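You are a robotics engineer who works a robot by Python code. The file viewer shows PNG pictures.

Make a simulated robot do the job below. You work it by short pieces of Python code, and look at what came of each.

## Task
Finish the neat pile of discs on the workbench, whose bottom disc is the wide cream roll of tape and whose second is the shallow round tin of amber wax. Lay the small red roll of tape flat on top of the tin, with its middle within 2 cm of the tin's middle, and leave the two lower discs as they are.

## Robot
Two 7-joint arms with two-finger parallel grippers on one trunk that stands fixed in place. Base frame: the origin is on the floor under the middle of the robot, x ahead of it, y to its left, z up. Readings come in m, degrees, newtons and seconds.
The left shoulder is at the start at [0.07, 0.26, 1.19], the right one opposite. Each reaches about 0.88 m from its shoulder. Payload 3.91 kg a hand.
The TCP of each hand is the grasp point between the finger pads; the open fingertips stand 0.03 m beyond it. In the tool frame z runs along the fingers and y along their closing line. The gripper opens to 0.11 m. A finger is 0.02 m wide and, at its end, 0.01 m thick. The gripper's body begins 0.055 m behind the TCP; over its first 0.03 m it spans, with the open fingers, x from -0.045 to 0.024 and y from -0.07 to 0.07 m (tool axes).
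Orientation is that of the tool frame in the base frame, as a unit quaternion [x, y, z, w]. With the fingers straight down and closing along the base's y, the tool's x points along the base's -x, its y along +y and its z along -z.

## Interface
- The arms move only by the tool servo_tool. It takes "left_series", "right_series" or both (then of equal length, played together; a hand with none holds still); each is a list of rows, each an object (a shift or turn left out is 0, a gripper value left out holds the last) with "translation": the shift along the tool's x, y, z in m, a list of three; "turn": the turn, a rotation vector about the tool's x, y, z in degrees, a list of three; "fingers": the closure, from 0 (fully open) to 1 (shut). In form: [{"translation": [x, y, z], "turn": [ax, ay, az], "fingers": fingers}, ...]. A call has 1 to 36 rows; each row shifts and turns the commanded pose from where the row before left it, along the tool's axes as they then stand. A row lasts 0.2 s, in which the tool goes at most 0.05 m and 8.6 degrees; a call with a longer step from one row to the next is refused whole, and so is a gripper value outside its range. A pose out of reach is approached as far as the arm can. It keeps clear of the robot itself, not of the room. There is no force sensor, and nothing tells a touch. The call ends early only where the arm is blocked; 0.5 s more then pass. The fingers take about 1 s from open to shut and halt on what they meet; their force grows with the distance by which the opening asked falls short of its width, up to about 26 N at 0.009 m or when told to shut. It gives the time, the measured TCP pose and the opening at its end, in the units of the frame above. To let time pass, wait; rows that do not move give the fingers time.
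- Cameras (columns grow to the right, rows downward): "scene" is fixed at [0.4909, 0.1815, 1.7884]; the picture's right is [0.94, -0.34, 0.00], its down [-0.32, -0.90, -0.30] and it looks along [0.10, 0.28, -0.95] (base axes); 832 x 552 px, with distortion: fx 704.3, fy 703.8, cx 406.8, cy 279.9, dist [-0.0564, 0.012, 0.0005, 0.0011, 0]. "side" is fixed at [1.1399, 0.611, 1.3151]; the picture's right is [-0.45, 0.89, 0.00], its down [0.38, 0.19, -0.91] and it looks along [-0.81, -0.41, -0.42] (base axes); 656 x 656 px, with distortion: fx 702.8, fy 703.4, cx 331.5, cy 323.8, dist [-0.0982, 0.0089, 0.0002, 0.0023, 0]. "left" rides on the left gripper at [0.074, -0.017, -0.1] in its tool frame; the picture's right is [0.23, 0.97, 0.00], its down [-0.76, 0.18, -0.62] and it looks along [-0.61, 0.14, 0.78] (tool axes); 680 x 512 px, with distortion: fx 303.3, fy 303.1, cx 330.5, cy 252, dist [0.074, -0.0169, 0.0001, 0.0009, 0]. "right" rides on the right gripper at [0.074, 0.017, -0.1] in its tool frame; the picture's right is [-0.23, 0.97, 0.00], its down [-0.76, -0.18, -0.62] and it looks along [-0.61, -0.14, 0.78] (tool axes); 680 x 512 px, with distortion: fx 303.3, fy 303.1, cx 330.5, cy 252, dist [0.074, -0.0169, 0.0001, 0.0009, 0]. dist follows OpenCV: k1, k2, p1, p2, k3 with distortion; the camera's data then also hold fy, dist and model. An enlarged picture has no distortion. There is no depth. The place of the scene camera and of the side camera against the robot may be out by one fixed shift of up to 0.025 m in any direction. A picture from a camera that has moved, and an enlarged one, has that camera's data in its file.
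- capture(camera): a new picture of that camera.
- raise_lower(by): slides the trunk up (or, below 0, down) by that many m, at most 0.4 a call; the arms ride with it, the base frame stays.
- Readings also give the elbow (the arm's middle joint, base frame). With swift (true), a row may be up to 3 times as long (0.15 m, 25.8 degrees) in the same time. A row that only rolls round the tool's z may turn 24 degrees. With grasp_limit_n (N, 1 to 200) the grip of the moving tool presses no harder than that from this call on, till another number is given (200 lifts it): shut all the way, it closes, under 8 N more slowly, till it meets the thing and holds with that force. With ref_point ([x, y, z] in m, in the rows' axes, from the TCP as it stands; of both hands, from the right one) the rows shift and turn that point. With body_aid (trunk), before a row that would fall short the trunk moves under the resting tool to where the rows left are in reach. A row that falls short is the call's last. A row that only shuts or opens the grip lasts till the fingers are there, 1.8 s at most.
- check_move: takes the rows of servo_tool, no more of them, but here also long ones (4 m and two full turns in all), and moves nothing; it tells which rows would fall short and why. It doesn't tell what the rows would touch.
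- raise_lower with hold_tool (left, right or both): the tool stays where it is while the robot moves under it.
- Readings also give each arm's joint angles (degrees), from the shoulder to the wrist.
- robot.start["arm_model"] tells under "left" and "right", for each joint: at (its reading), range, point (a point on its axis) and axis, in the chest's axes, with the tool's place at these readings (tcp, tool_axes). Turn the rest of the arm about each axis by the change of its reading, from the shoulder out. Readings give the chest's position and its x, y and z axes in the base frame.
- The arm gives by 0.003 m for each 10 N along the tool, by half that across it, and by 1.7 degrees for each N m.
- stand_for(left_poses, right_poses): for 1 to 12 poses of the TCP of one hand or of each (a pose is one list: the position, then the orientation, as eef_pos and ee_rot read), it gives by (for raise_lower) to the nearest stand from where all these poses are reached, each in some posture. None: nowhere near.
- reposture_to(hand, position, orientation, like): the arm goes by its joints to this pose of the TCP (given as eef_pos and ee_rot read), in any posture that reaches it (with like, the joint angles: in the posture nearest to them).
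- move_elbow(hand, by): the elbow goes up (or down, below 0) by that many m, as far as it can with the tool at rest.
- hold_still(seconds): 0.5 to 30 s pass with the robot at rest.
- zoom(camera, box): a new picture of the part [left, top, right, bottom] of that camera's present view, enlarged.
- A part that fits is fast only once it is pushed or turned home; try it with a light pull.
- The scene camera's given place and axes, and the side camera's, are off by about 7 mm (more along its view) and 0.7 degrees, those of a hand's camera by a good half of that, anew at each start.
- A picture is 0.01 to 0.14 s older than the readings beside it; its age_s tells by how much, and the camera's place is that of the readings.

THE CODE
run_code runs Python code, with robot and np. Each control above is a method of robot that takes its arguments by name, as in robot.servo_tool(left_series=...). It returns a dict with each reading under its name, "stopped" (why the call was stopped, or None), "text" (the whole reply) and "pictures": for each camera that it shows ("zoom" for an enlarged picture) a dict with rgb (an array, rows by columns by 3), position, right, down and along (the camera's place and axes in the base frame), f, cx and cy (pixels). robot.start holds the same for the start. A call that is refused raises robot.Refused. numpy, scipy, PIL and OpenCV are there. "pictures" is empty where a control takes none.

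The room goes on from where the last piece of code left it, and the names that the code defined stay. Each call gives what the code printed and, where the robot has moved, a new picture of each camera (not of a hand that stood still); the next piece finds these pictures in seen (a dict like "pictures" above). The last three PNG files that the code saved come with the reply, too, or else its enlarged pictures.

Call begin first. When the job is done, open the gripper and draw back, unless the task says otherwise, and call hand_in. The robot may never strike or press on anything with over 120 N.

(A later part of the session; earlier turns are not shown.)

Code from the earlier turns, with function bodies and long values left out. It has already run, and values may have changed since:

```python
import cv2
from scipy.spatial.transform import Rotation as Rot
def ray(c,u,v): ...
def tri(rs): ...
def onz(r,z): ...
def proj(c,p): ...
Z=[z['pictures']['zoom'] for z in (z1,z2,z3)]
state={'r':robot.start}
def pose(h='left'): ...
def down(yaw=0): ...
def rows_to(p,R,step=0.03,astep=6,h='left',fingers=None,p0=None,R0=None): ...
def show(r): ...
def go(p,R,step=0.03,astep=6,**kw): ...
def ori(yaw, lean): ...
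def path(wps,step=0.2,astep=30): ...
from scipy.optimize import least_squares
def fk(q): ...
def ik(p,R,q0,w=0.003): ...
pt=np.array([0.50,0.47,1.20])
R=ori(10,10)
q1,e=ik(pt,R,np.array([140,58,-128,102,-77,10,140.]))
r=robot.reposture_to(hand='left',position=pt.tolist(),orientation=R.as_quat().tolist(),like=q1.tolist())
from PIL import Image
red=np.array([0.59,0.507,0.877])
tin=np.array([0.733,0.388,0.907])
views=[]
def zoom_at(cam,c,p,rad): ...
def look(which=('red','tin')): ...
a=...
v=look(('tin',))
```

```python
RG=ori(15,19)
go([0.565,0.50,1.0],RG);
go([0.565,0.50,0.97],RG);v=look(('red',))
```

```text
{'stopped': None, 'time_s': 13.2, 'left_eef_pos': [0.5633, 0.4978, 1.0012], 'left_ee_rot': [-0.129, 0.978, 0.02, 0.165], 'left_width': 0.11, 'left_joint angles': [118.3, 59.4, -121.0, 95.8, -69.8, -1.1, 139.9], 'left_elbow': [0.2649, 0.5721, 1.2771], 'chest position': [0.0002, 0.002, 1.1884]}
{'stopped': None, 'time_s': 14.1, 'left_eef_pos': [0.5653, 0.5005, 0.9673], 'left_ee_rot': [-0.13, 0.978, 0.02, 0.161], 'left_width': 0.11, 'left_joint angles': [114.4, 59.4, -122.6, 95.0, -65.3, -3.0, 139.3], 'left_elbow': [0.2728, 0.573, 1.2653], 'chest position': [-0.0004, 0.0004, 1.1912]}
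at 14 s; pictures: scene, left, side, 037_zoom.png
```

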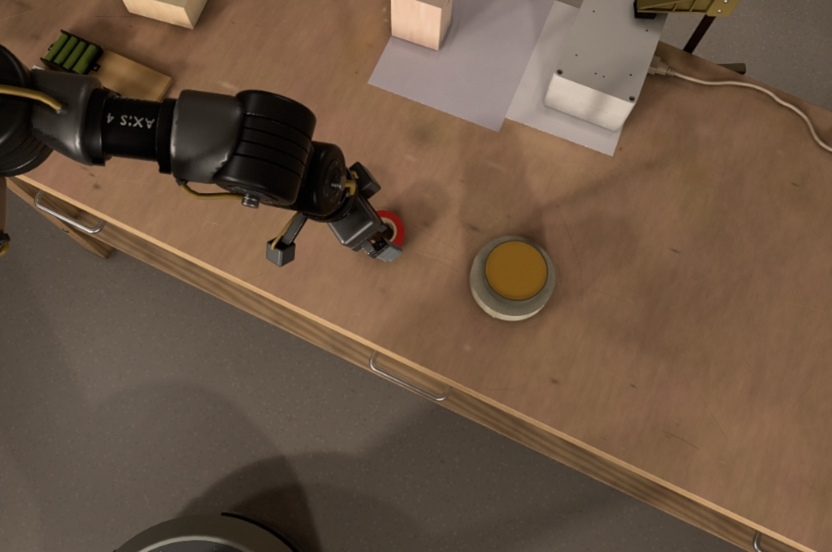

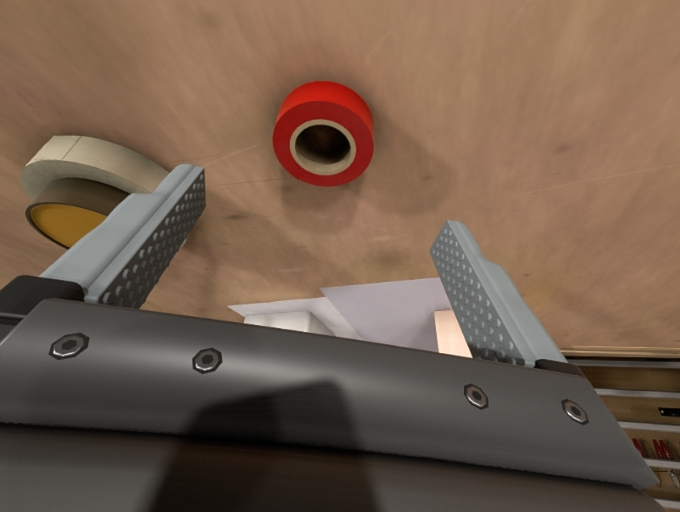

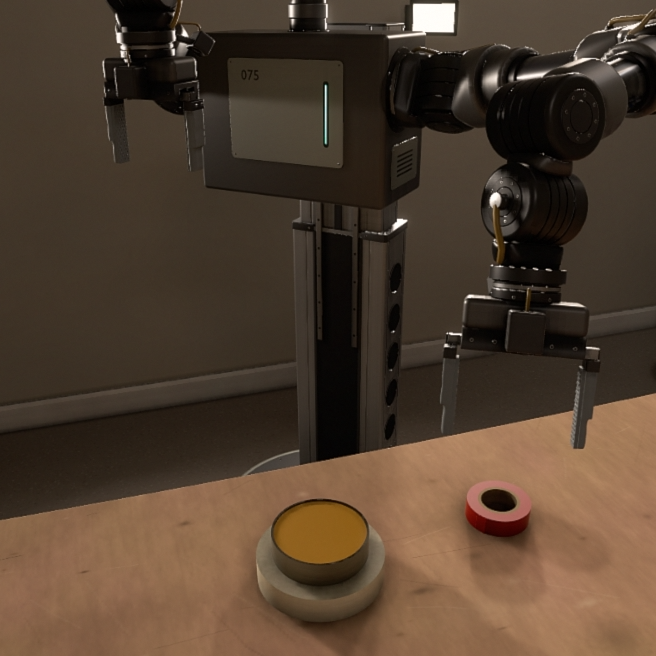

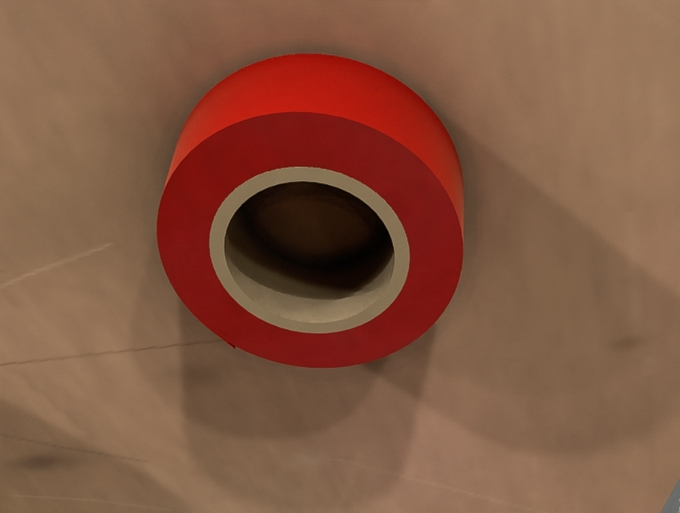

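```python
def redcontours(c):
    im=c['rgb'].astype(float);m=((im[...,0]>2.3*im[...,1])&(im[...,0]>70)&(im[...,0]>2.3*im[...,2])).astype(np.uint8)
    m=cv2.morphologyEx(m,cv2.MORPH_OPEN,np.ones((3,3)))
    cs,h=cv2.findContours(m,cv2.RETR_CCOMP,cv2.CHAIN_APPROX_NONE)
    inner=[c_[:,0] for c_,hh in zip(cs,h[0]) if hh[3]>=0];outer=[c_[:,0] for c_,hh in zip(cs,h[0]) if hh[3]<0]
    return (max(inner,key=len) if inner else None),max(outer,key=len)
def bb(p): return [p[:,0].min(),p[:,0].max(),p[:,1].min(),p[:,1].max()]
for c in (Z[2],views[0]['red'],views[1]['red'],views[3]['red']):
    i,o=redcontours(c);print(None if i is None else bb(i),bb(o))
P0=(np.array(robot.start['left_eef_pos']),Rot.from_quat(robot.start['left_ee_rot']))
obs=[('core',Z[2],P0,[471,568.5,107.5,195.5]),('core',views[0]['red'],views[0]['pose'],[221,429.5,164.5,368.5]),
('core',views[1]['red'],views[1]['pose'],[227,431.5,177,355]),('core',views[3]['red'],views[3]['pose'],[209,410,166.5,333]),
('rtop',Z[2],P0,[446.5,593.5,83,216.5]),('rtop',views[0]['red'],views[0]['pose'],[168.5,484.5,104.5,415.5]),
('rtop',views[1]['red'],views[1]['pose'],[175,486,125.5,396.5]),('rtop',views[3]['red'],views[3]['pose'],[157,463.5,112,367.5]),
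('rbot',Z[2],P0,[None,None,64,None]),('rbot',views[0]['red'],views[0]['pose'],[161,None,79,None]),
('rbot',views[1]['red'],views[1]['pose'],[159,None,87.5,None]),('rbot',views[3]['red'],views[3]['pose'],[None,None,53.5,None]),
('tin',Z[2],P0,[99.5,286,332.5,474.5]),('tin',views[0]['tin'],views[0]['pose'],[185.5,446.5,182.5,361]),
('tin',views[1]['tin'],views[1]['pose'],[168.5,438,158,365.5]),('tin',views[2]['tin'],views[2]['pose'],[167,453,111,369]),
('ctop',Z[2],P0,[82,324,276,None]),('ctop',views[0]['tin'],views[0]['pose'],[160,490,96,None]),('ctop',views[2]['tin'],views[2]['pose'],[142,499,11,None]),
('cbot',Z[2],P0,[None,None,246,None]),('cbot',views[0]['tin'],views[0]['pose'],[None,None,50,None])]
th=np.linspace(0,2*np.pi,360)
def corr(c,ps,e):
    Rt=ps[1];dR=Rt*Rot.from_rotvec(e[3:6])*Rt.inv();c2=dict(c)
    c2['position']=c['position']+Rt.apply(e[:3])
    for k in('right','down','along'): c2[k]=dR.apply(np.array(c[k]))
    return c2
def circ(c,ctr,r):
    P=np.c_[ctr[0]+r*np.cos(th),ctr[1]+r*np.sin(th),np.full_like(th,ctr[2])]
    return proj(c,P).T
def circles(x):
    return {'core':(x[6:9],x[9]),'rtop':(x[6:9],x[10]),'rbot':(np.r_[x[6:8],x[11]],x[10]),'tin':(x[12:15],x[15]),'ctop':(x[16:19],x[19]),'cbot':(np.r_[x[16:18],x[11]],x[19])}
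def res(x,prior=1):
    out=[];C=circles(x)
    for n,c,ps,b in obs:
        c2=corr(c,ps,x[:6]);B=bb(circ(c2,*C[n]));d=np.linalg.norm(C[n][0]-c['position'])
        out+=[(p-q)/c['f']*d/0.0005 for p,q in zip(B,b) if q is not None]
    return np.r_[out,x[:3]/0.003*prior,x[3:6]/np.radians(0.4)*prior]
x0=np.r_[np.zeros(6),red,0.02,0.031,0.857,tin,0.042,0.733,0.388,0.88,0.056]
for pr in (100,1):
    s=least_squares(res,x0,args=(pr,),x_scale=0.01);x=s.x
    print('cam',x[:3].round(4),np.degrees(x[3:6]).round(2),'rms',np.sqrt((s.fun**2).mean()))
    for k,(a,b) in circles(x).items(): print(k,a.round(4),round(b,4))
print(np.sqrt(np.diag(np.linalg.inv(s.jac.T@s.jac))).round(4))
c=views[3]['full'];ps=views[3]['pose']
for e in (np.zeros(6),x[:6]):
    print([proj(corr(c,ps,e),ps[0]+ps[1].apply([sx*0.01,sy*0.055,0.03])).round(0).tolist() for sy in(-1,1) for sx in (1,-1)])
```

```text
[np.int32(470), np.int32(569), np.int32(106), np.int32(196)] [np.int32(446), np.int32(593), np.int32(64), np.int32(216)]
[np.int32(220), np.int32(430), np.int32(163), np.int32(369)] [np.int32(160), np.int32(484), np.int32(79), np.int32(416)]
None [np.int32(158), np.int32(485), np.int32(87), np.int32(396)]
[np.int32(208), np.int32(410), np.int32(165), np.int32(334)] [np.int32(157), np.int32(462), np.int32(53), np.int32(367)]
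cam [-0.  0.  0.] [-0. -0. -0.] rms 1.9917257548962528
core [0.5914 0.5016 0.8818] 0.0206
rtop [0.5914 0.5016 0.8818] 0.0313
rbot [0.5914 0.5016 0.8631] 0.0313
tin [0.7347 0.3814 0.9141] 0.042
ctop [0.7355 0.3814 0.8884] 0.0566
cbot [0.7355 0.3814 0.8631] 0.0566
cam [-0.0008  0.003   0.0099] [ 0.03 -0.31 -0.05] rms 0.6122717427488787
core [0.5924 0.5036 0.8765] 0.0203
rtop [0.5924 0.5036 0.8765] 0.0308
rbot [0.5924 0.5036 0.8572] 0.0308
tin [0.7374 0.3845 0.9056] 0.042
ctop [0.7374 0.3846 0.8818] 0.0561
cbot [0.7374 0.3846 0.8572] 0.0561
[0.0005 0.0004 0.0009 0.0014 0.0008 0.0014 0.0004 0.0004 0.0009 0.0001
 0.0001 0.001  0.0007 0.0004 0.0014 0.0002 0.0007 0.0004 0.0012 0.0003]
[[216.0, 160.0], [216.0, 200.0], [445.0, 209.0], [428.0, 241.0]]
[[201.0, 164.0], [203.0, 205.0], [446.0, 216.0], [428.0, 249.0]]
at 14 s; pictures: none, as the robot has not moved
```

```python
E=x[:6].copy();X=x.copy()
red=x[6:9].copy();tin=x[12:15].copy();ztab=x[11]
hd=np.array([np.cos(np.radians(15)),np.sin(np.radians(15)),0])
G=np.r_[red[:2],0.8945]-0.008*hd
print(G)
go(G+[0,0,0.028],RG,step=0.012)
r=robot.hold_still(seconds=0.5);state['r']=r;show(r)
v=look(('red',))
c=corr(v['red'],v['pose'],E);print(bb(circ(c,red,X[9])),bb(redcontours(v['red'])[0]))
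zs=robot.zoom(camera='side',box=[410,400,610,600])
```

```text
[0.58464168 0.5015673  0.8945    ]
{'stopped': None, 'time_s': 15.6, 'left_eef_pos': [0.5862, 0.5024, 0.9238], 'left_ee_rot': [-0.13, 0.978, 0.02, 0.161], 'left_width': 0.11, 'left_joint angles': [106.6, 57.1, -120.7, 88.7, -60.4, -4.2, 136.2], 'left_elbow': [0.2916, 0.5629, 1.2372], 'chest position': [0.0016, -0.0005, 1.1883]}
{'stopped': None, 'time_s': 16.1, 'left_eef_pos': [0.5872, 0.5032, 0.9249], 'left_ee_rot': [-0.128, 0.978, 0.024, 0.163], 'left_width': 0.11, 'left_joint angles': [106.7, 57.0, -120.8, 89.0, -60.6, -4.7, 136.4], 'left_elbow': [0.2916, 0.5629, 1.2372], 'chest position': [0.0016, -0.0005, 1.1883]}
Traceback (most recent call last):
  File "code12", line 9, in <module>
    c=corr(v['red'],v['pose'],E);print(bb(circ(c,red,X[9])),bb(redcontours(v['red'])[0]))
                                                            ~~^^^^^^^^^^^^^^^^^^^^^^^^^^
  File "code11", line 7, in bb
    def bb(p): return [p[:,0].min(),p[:,0].max(),p[:,1].min(),p[:,1].max()]
                       ~^^^^^
TypeError: 'NoneType' object is not subscriptable
at 16 s; pictures: scene, left, side, 042_zoom.png
```

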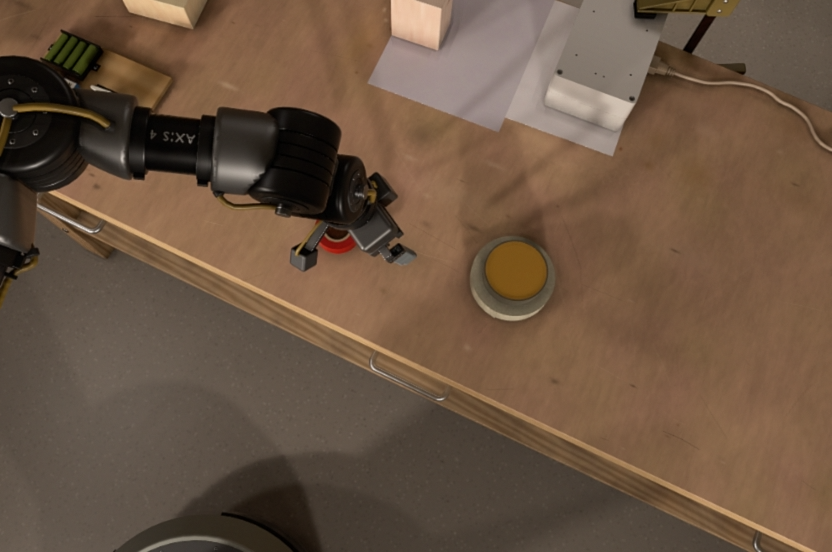

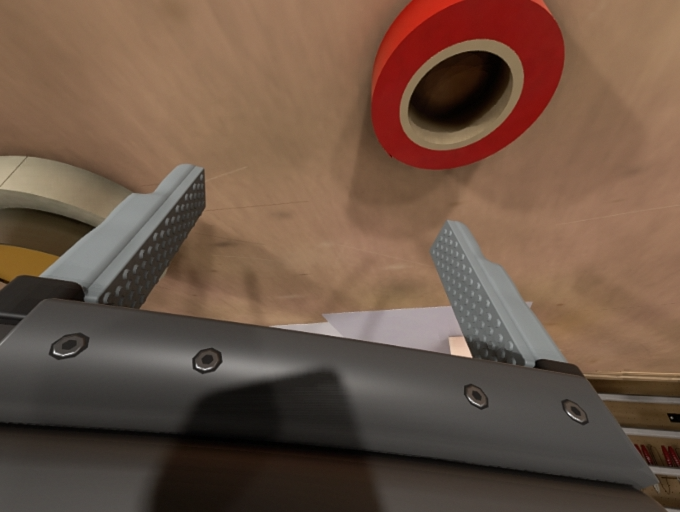

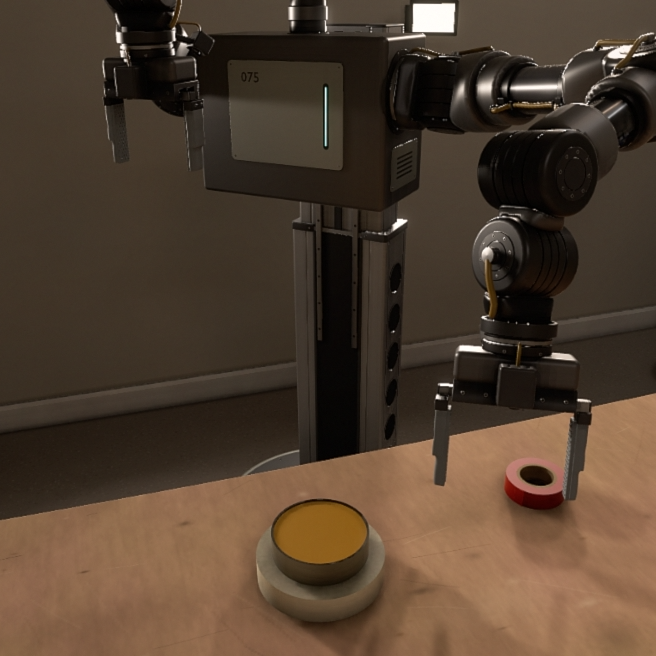

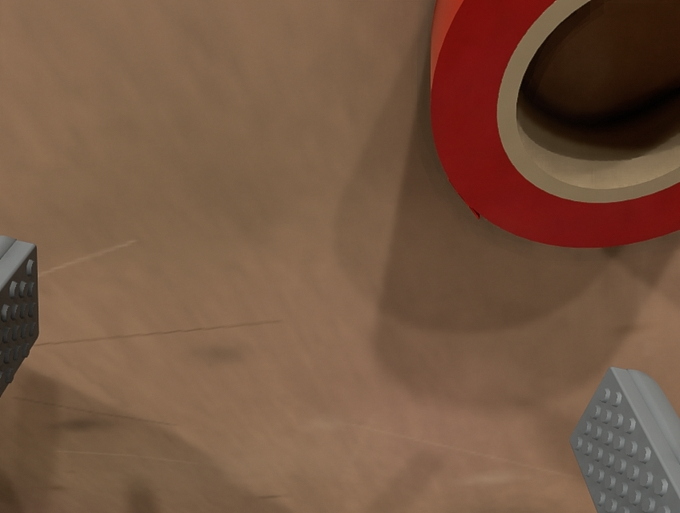

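```python
def fit_red(c,ps,z=None,guess=None):
    c2=corr(c,ps,E);i,o=redcontours(c);z=X[8] if z is None else z
    P=np.array([onz(ray(c2,*p),z) for p in i[::4].astype(float)])
    s=least_squares(lambda a:np.hypot(P[:,0]-a[0],P[:,1]-a[1])-a[2],[*P[:,:2].mean(0),0.02])
    return s.x,s.fun.std()
a,sd=fit_red(v['full'],v['pose']);print('now',a.round(4),sd)
red=np.r_[a[:2],X[8]]
go([0.585,0.502,0.98],RG,step=0.02)
G=np.r_[red[:2],0.8945]-0.008*hd
go(np.r_[G[:2]-0.015*hd[:2],0.98],RG,step=0.02)
r=robot.hold_still(seconds=2);state['r']=r;show(r)
v=look(('red',));print(fit_red(v['red'],v['pose']))
zs=robot.zoom(camera='side',box=[240,460,560,640])
```

```text
now [0.537  0.5278 0.0206] 0.00010344847054666705
{'stopped': None, 'time_s': 17.1, 'left_eef_pos': [0.5826, 0.5027, 0.9795], 'left_ee_rot': [-0.13, 0.977, 0.019, 0.167], 'left_width': 0.11, 'left_joint angles': [112.7, 58.2, -118.0, 90.5, -67.7, -2.0, 136.5], 'left_elbow': [0.2805, 0.5666, 1.2611], 'chest position': [0.0014, -0.0005, 1.1883]}
{'stopped': None, 'time_s': 18.4, 'left_eef_pos': [0.5137, 0.5219, 0.9805], 'left_ee_rot': [-0.13, 0.978, 0.02, 0.162], 'left_width': 0.11, 'left_joint angles': [117.8, 68.5, -119.1, 103.4, -72.1, -5.1, 138.3], 'left_elbow': [0.2225, 0.6004, 1.2521], 'chest position': [0.0021, -0.0007, 1.1882]}
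{'stopped': None, 'time_s': 20.4, 'left_eef_pos': [0.5133, 0.5222, 0.9805], 'left_ee_rot': [-0.129, 0.978, 0.021, 0.161], 'left_width': 0.11, 'left_joint angles': [117.7, 68.4, -119.1, 103.3, -72.2, -5.1, 138.3], 'left_elbow': [0.2218, 0.6019, 1.2515], 'chest position': [0.0016, -0.0004, 1.1882]}
(array([0.53683931, 0.5271371 , 0.02060742]), np.float64(6.333114530305506e-05))
at 20 s; pictures: scene, left, side, 048_zoom.png, 049_zoom.png
```

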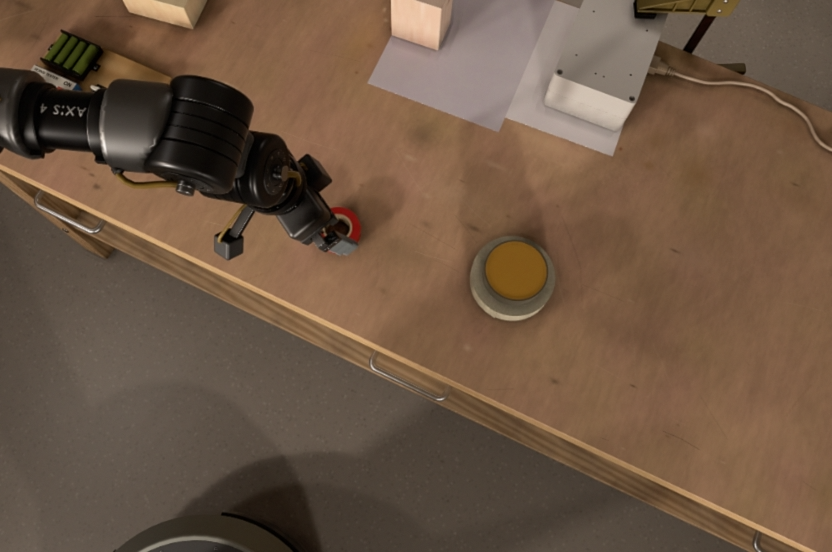

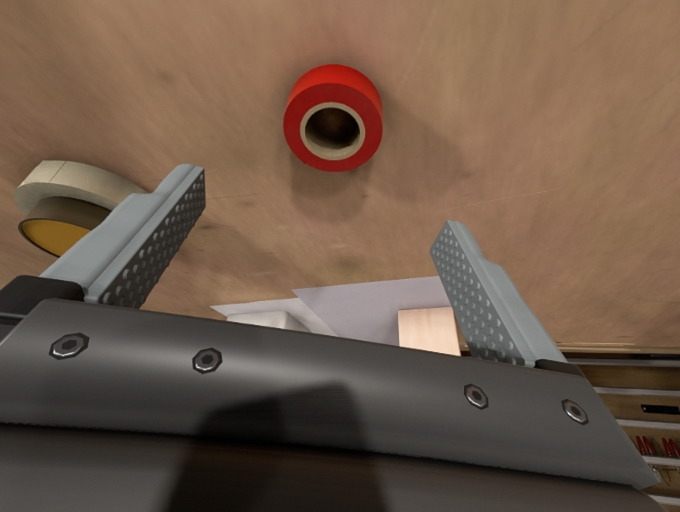

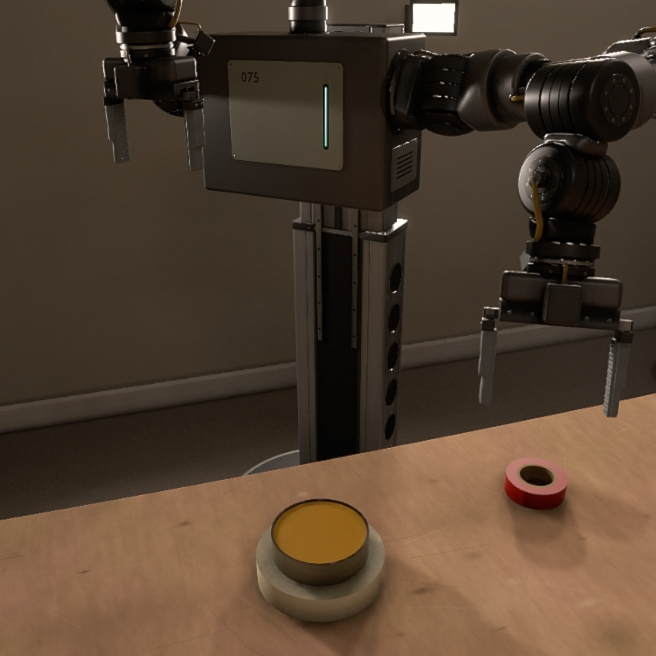

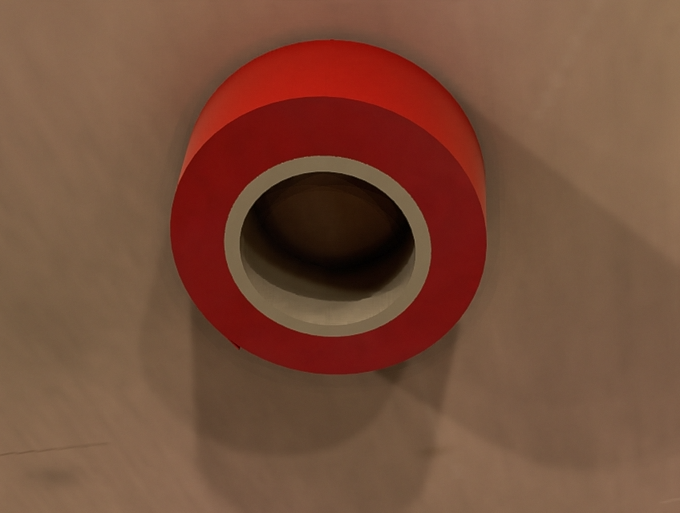

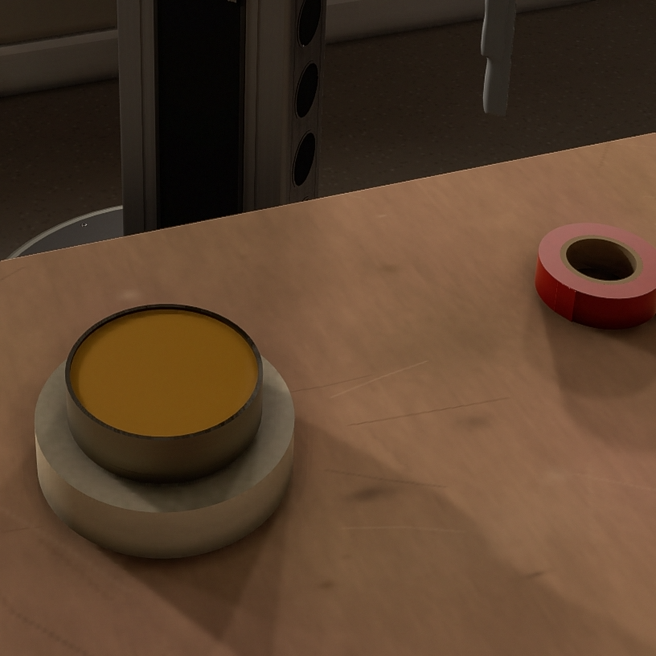

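```python
red=np.r_[0.5369,0.5274,X[8]]
G=np.r_[red[:2],0.8945]-0.008*hd
go(G+[0,0,0.028],RG,step=0.012)
r=robot.hold_still(seconds=0.7);state['r']=r;show(r)
v=look(('red',));print(G,fit_red(v['full'],v['pose']))
zs=robot.zoom(camera='side',box=[440,380,640,580])
```

```text
{'stopped': None, 'time_s': 22.1, 'left_eef_pos': [0.5302, 0.5248, 0.9223], 'left_ee_rot': [-0.128, 0.978, 0.024, 0.163], 'left_width': 0.11, 'left_joint angles': [108.5, 66.4, -119.9, 98.8, -63.3, -8.6, 135.7], 'left_elbow': [0.2442, 0.5959, 1.2289], 'chest position': [0.0015, -0.0002, 1.1882]}
{'stopped': None, 'time_s': 22.8, 'left_eef_pos': [0.53, 0.525, 0.922], 'left_ee_rot': [-0.128, 0.978, 0.024, 0.163], 'left_width': 0.11, 'left_joint angles': [108.4, 66.5, -119.9, 98.8, -63.3, -8.6, 135.6], 'left_elbow': [0.2417, 0.5974, 1.2301], 'chest position': [0.0016, -0.0005, 1.1882]}
[0.52917259 0.52532945 0.8945    ] (array([0.53786943, 0.52935483, 0.0209697 ]), np.float64(0.00020518216723773428))
at 23 s; pictures: scene, left, side, 054_zoom.png, 055_zoom.png
```

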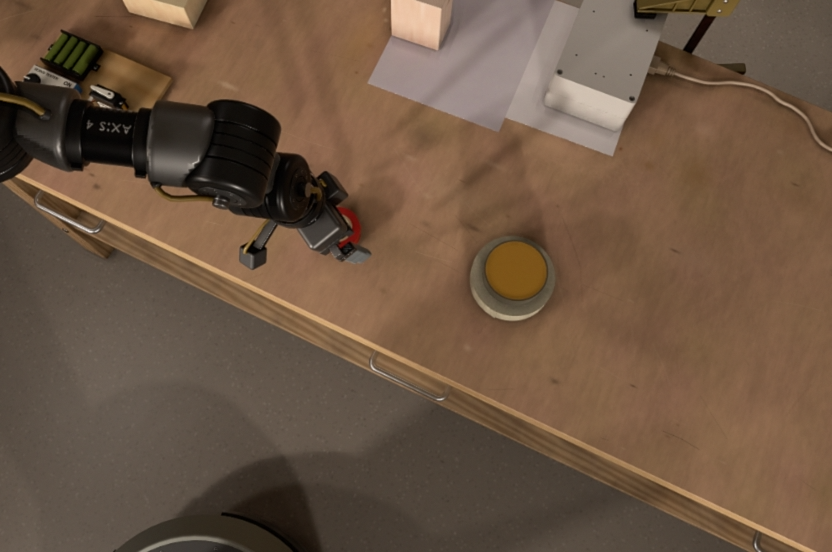

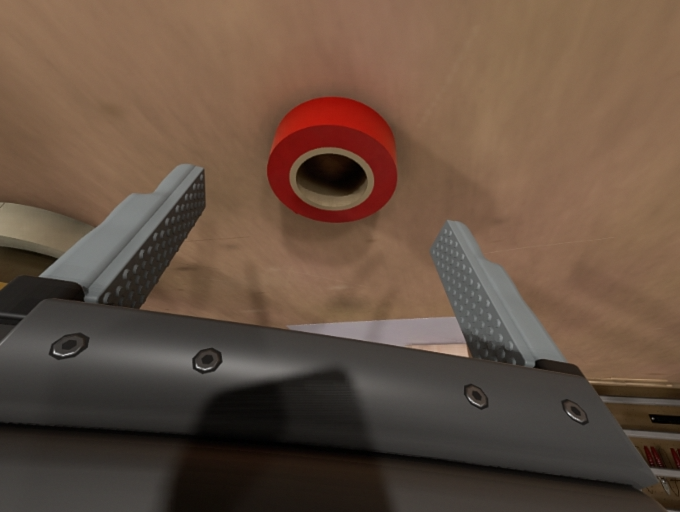

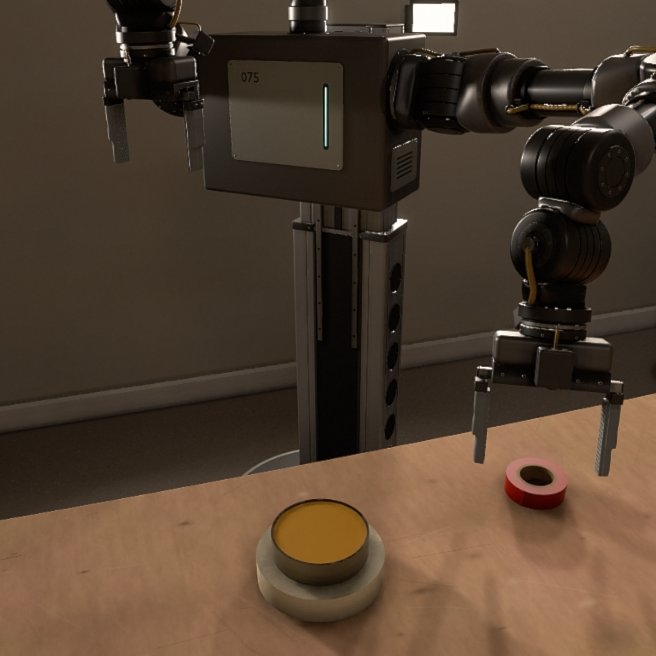

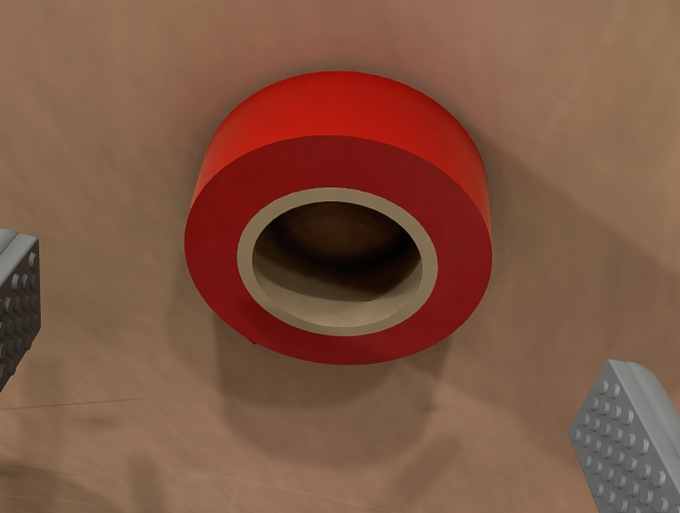

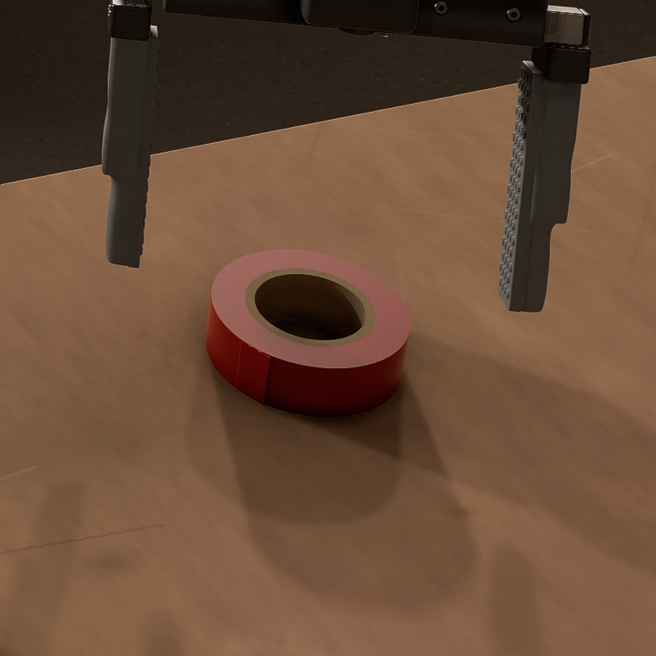

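```python
red=np.r_[0.5372,0.5280,X[8]]
G=np.r_[red[:2],0.8945]-0.008*hd
go(G,RG,step=0.007)
r=robot.hold_still(seconds=0.5);state['r']=r;show(r)
v=look(('red',));print(G,fit_red(v['red'],v['pose']))
zs=robot.zoom(camera='side',box=[460,410,620,570])
```

```text
{'stopped': None, 'time_s': 24.5, 'left_eef_pos': [0.5313, 0.5237, 0.8943], 'left_ee_rot': [-0.129, 0.977, 0.021, 0.166], 'left_width': 0.11, 'left_joint angles': [104.5, 66.3, -121.0, 98.1, -58.2, -10.6, 135.0], 'left_elbow': [0.2444, 0.5962, 1.2221], 'chest position': [0.0013, 0.0005, 1.1917]}
{'stopped': None, 'time_s': 25.0, 'left_eef_pos': [0.5313, 0.5238, 0.8945], 'left_ee_rot': [-0.129, 0.977, 0.021, 0.166], 'left_width': 0.11, 'left_joint angles': [104.5, 66.3, -121.0, 98.1, -58.2, -10.6, 135.0], 'left_elbow': [0.2444, 0.5962, 1.2221], 'chest position': [0.0012, 0.0005, 1.1917]}
[0.52947259 0.52592945 0.8945    ] (array([0.53834149, 0.52792978, 0.0207426 ]), np.float64(0.00010577929160684051))
at 25 s; pictures: scene, left, side, 060_zoom.png, 061_zoom.png
```

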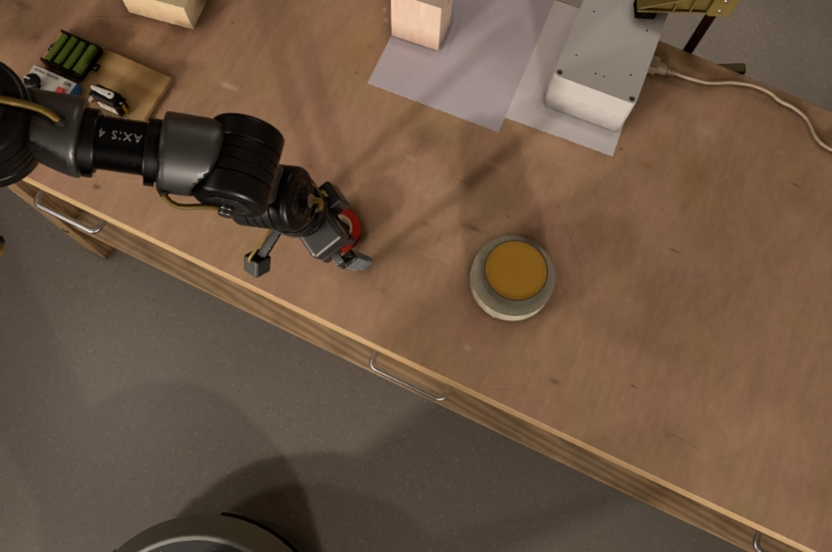

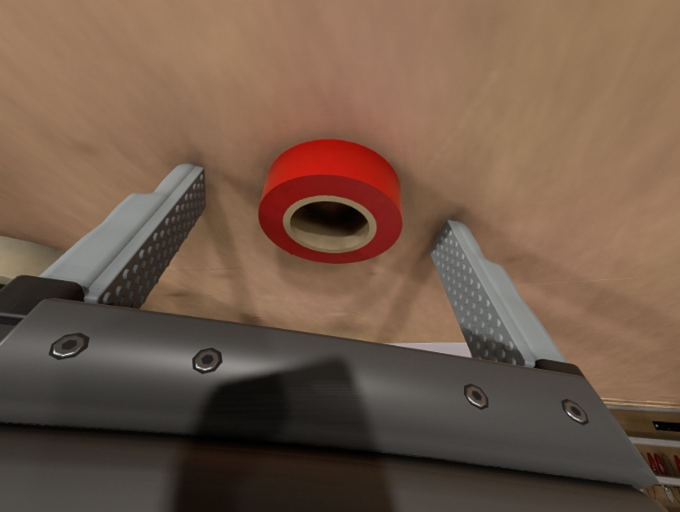

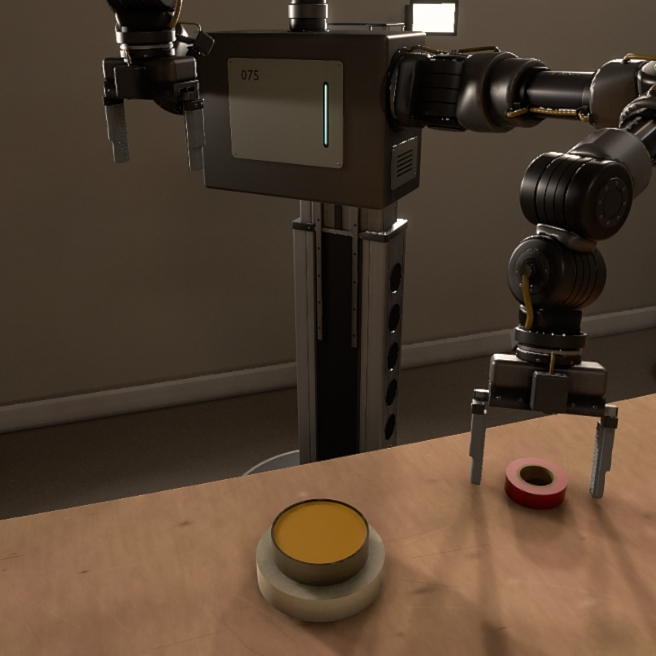

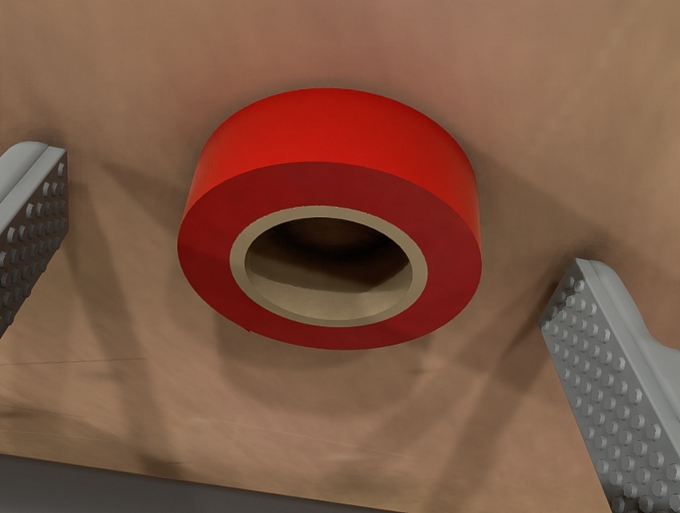

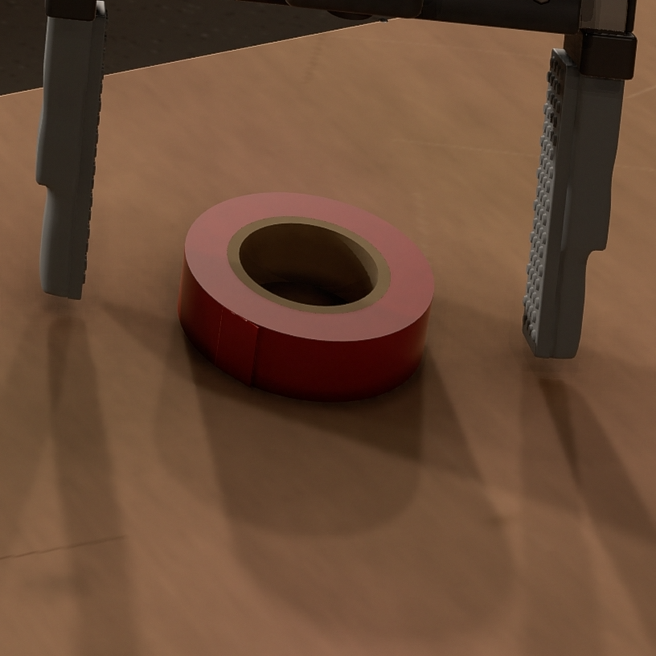

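```python
go([0.5307,0.5258,0.8943],RG,step=0.007)
r=robot.servo_tool(left_series=[{'fingers':0.3},{},{}],grasp_limit_n=15);state['r']=r;show(r)
r=robot.servo_tool(left_series=[{'fingers':1.0},{},{},{}],grasp_limit_n=15);state['r']=r;show(r)
v=look(('red',));vg=v;print(fit_red(v['red'],v['pose']))
zs=robot.zoom(camera='side',box=[460,410,620,570])
```

```text
{'stopped': None, 'time_s': 25.5, 'left_eef_pos': [0.5306, 0.5259, 0.8954], 'left_ee_rot': [-0.129, 0.978, 0.02, 0.16], 'left_width': 0.11, 'left_joint angles': [104.5, 66.1, -121.0, 97.3, -58.5, -9.6, 134.5], 'left_elbow': [0.2445, 0.5954, 1.2198], 'chest position': [0.0012, 0.0005, 1.1917]}
{'stopped': None, 'time_s': 27.5, 'left_eef_pos': [0.5306, 0.5259, 0.8951], 'left_ee_rot': [-0.129, 0.978, 0.022, 0.161], 'left_width': 0.077, 'left_joint angles': [104.4, 66.1, -120.8, 97.4, -58.6, -9.9, 134.6], 'left_elbow': [0.247, 0.5973, 1.2211], 'chest position': [0.0012, 0.0005, 1.1917]}
{'stopped': None, 'time_s': 29.3, 'left_eef_pos': [0.5308, 0.5258, 0.8942], 'left_ee_rot': [-0.129, 0.978, 0.022, 0.161], 'left_width': 0.0611, 'left_joint angles': [104.4, 66.1, -120.7, 97.5, -58.7, -9.9, 134.6], 'left_elbow': [0.2467, 0.5979, 1.2209], 'chest position': [0.0011, 0.0004, 1.1917]}
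(array([0.53845632, 0.52890628, 0.02095447]), np.float64(0.00010020091473127682))
at 29 s; pictures: scene, left, side, 067_zoom.png, 068_zoom.png
```

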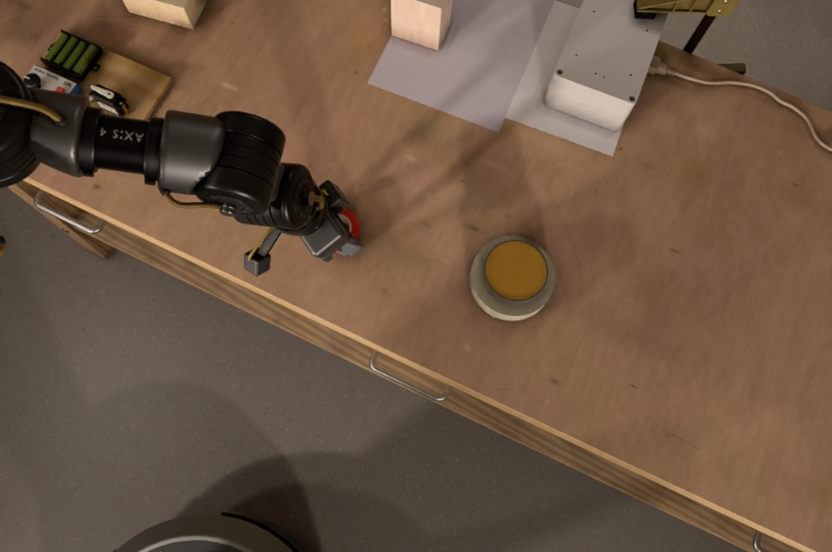

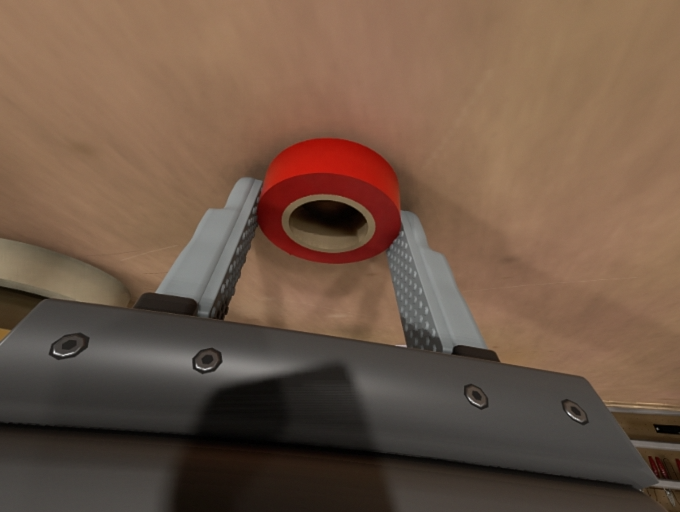

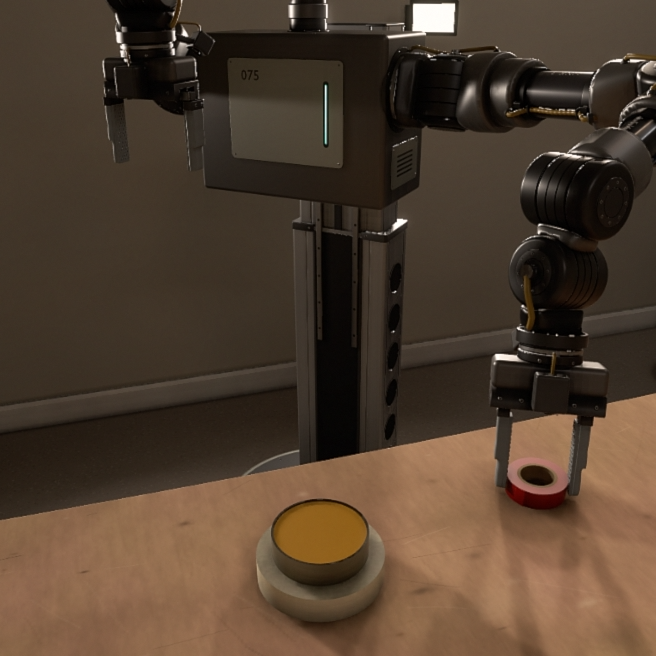

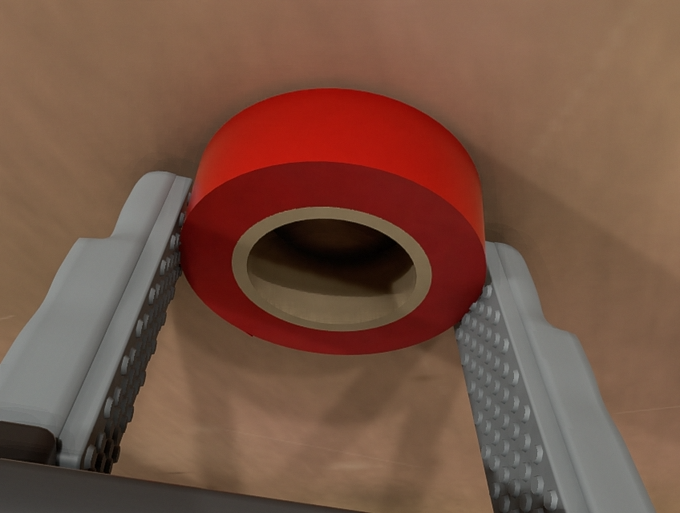

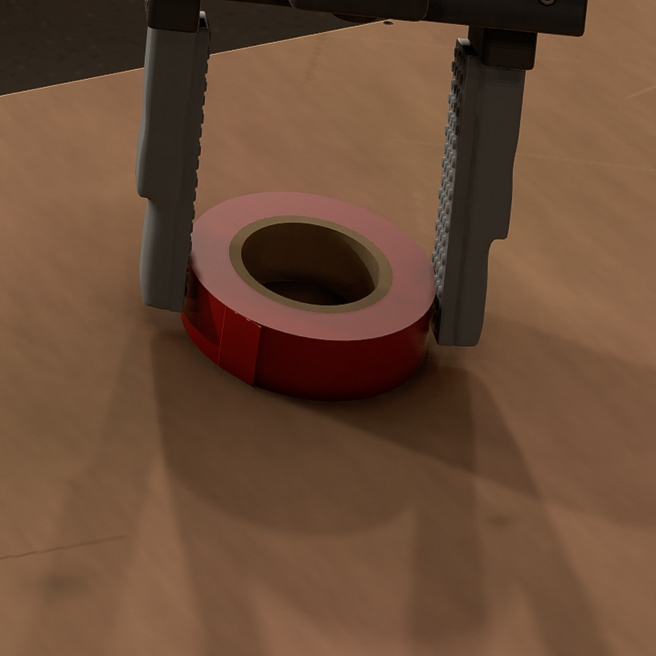

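```python
pg,Rg=pose()
off=Rg.inv().apply(np.r_[0.5380,0.5282,X[8]]-pg)  # roll's top centre in the tool frame
go(pg+[0,0,0.03],RG,step=0.008)
go(pg+[0,0,0.10],RG,step=0.018)
r=robot.hold_still(seconds=0.5);state['r']=r;show(r)
c=robot.capture(camera='left')['pictures']['left']
print(bb(redcontours(vg['full'])[0]),bb(redcontours(c)[0]),bb(redcontours(vg['full'])[1]),bb(redcontours(c)[1]))
PL=np.r_[tin[:2],0]-np.r_[RG.apply(off)[:2],0]
print(PL,robot.check_move(left_series=path([(PL+[0,0,0.99],RG),(PL+[0,0,0.94],RG)]))['text'])
```

```text
{'stopped': None, 'time_s': 30.5, 'left_eef_pos': [0.5296, 0.5258, 0.9255], 'left_ee_rot': [-0.13, 0.977, 0.019, 0.165], 'left_width': 0.0611, 'left_joint angles': [107.7, 67.2, -118.9, 99.0, -63.1, -8.7, 135.2], 'left_elbow': [0.2368, 0.5971, 1.2297], 'chest position': [0.0011, 0.0005, 1.1917]}
{'stopped': None, 'time_s': 31.8, 'left_eef_pos': [0.5335, 0.5272, 0.9926], 'left_ee_rot': [-0.128, 0.978, 0.024, 0.164], 'left_width': 0.0611, 'left_joint angles': [117.6, 66.1, -118.6, 98.9, -72.3, -3.8, 136.2], 'left_elbow': [0.2375, 0.5954, 1.257], 'chest position': [-0.0, 0.0003, 1.1902]}
{'stopped': None, 'time_s': 32.3, 'left_eef_pos': [0.5338, 0.5269, 0.9927], 'left_ee_rot': [-0.128, 0.978, 0.024, 0.164], 'left_width': 0.0611, 'left_joint angles': [117.6, 66.0, -118.5, 98.9, -72.4, -3.8, 136.2], 'left_elbow': [0.2375, 0.5954, 1.257], 'chest position': [-0.0, 0.0002, 1.1903]}
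[np.int32(280), np.int32(376), np.int32(193), np.int32(253)] [np.int32(280), np.int32(376), np.int32(193), np.int32(253)] [np.int32(260), np.int32(400), np.int32(138), np.int32(263)] [np.int32(260), np.int32(400), np.int32(138), np.int32(262)]
[0.73011325 0.38213253 0.        ] every row is in reach
at 32 s; pictures: scene, left, side
```

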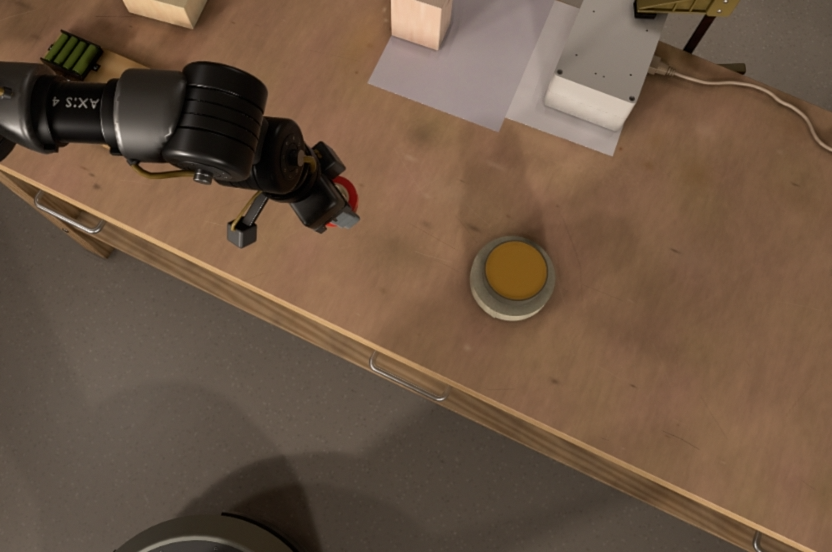

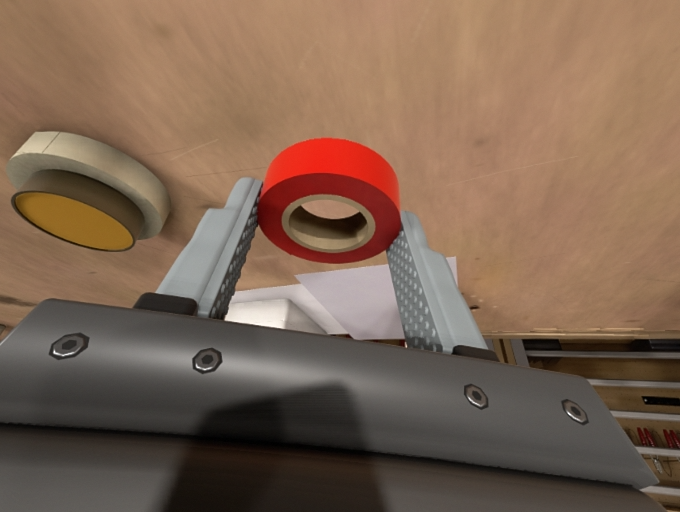

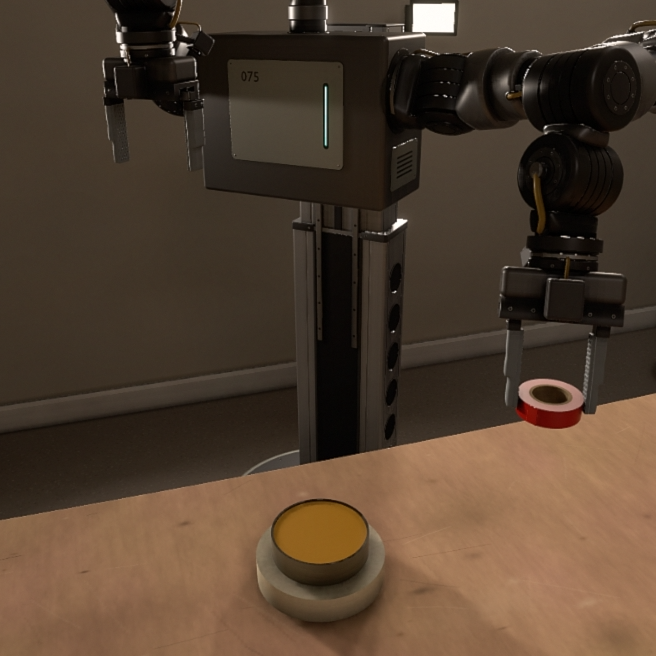

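```python
go(PL+[0,0,0.995],RG,step=0.02)
go(PL+[0,0,0.975],RG,step=0.01)
r=robot.hold_still(seconds=0.5);state['r']=r;show(r)
v=look(('tin',))
c=corr(v['tin'],v['pose'],E);im=v['tin']['rgb'].copy()
for p in circ(c,tin,X[15])[::4]: cv2.circle(im,tuple(int(round(t)) for t in p),1,(0,255,0),-1)
Image.fromarray(im).save('ov.png')
zs=robot.zoom(camera='side',box=[220,430,420,630]);Image.fromarray(zs['pictures']['zoom']['rgb']).save('side.png')
p,R=pose();print('roll top centre',p+R.apply(off),'tin',tin)
```

```text
{'stopped': None, 'time_s': 35.4, 'left_eef_pos': [0.7263, 0.3813, 0.996], 'left_ee_rot': [-0.129, 0.978, 0.018, 0.164], 'left_width': 0.0611, 'left_joint angles': [105.2, 27.0, -118.2, 54.2, -65.9, 10.5, 135.1], 'left_elbow': [0.4091, 0.4089, 1.2642], 'chest position': [-0.0003, 0.0008, 1.1904]}
{'stopped': None, 'time_s': 37.1, 'left_eef_pos': [0.7316, 0.3826, 0.9746], 'left_ee_rot': [-0.128, 0.978, 0.025, 0.162], 'left_width': 0.0611, 'left_joint angles': [102.7, 26.0, -118.6, 51.6, -64.5, 10.1, 134.1], 'left_elbow': [0.4154, 0.4026, 1.2514], 'chest position': [0.0002, 0.0002, 1.1904]}
{'stopped': None, 'time_s': 37.6, 'left_eef_pos': [0.7316, 0.3824, 0.9746], 'left_ee_rot': [-0.127, 0.978, 0.025, 0.162], 'left_width': 0.0611, 'left_joint angles': [102.7, 26.0, -118.6, 51.7, -64.5, 10.1, 134.1], 'left_elbow': [0.4154, 0.4026, 1.2514], 'chest position': [0.0002, 0.0002, 1.1904]}
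roll top centre [0.73882665 0.38489803 0.95695388] tin [0.73740878 0.38452501 0.90557399]
at 38 s; pictures: scene, left, side, ov.png, side.png
```

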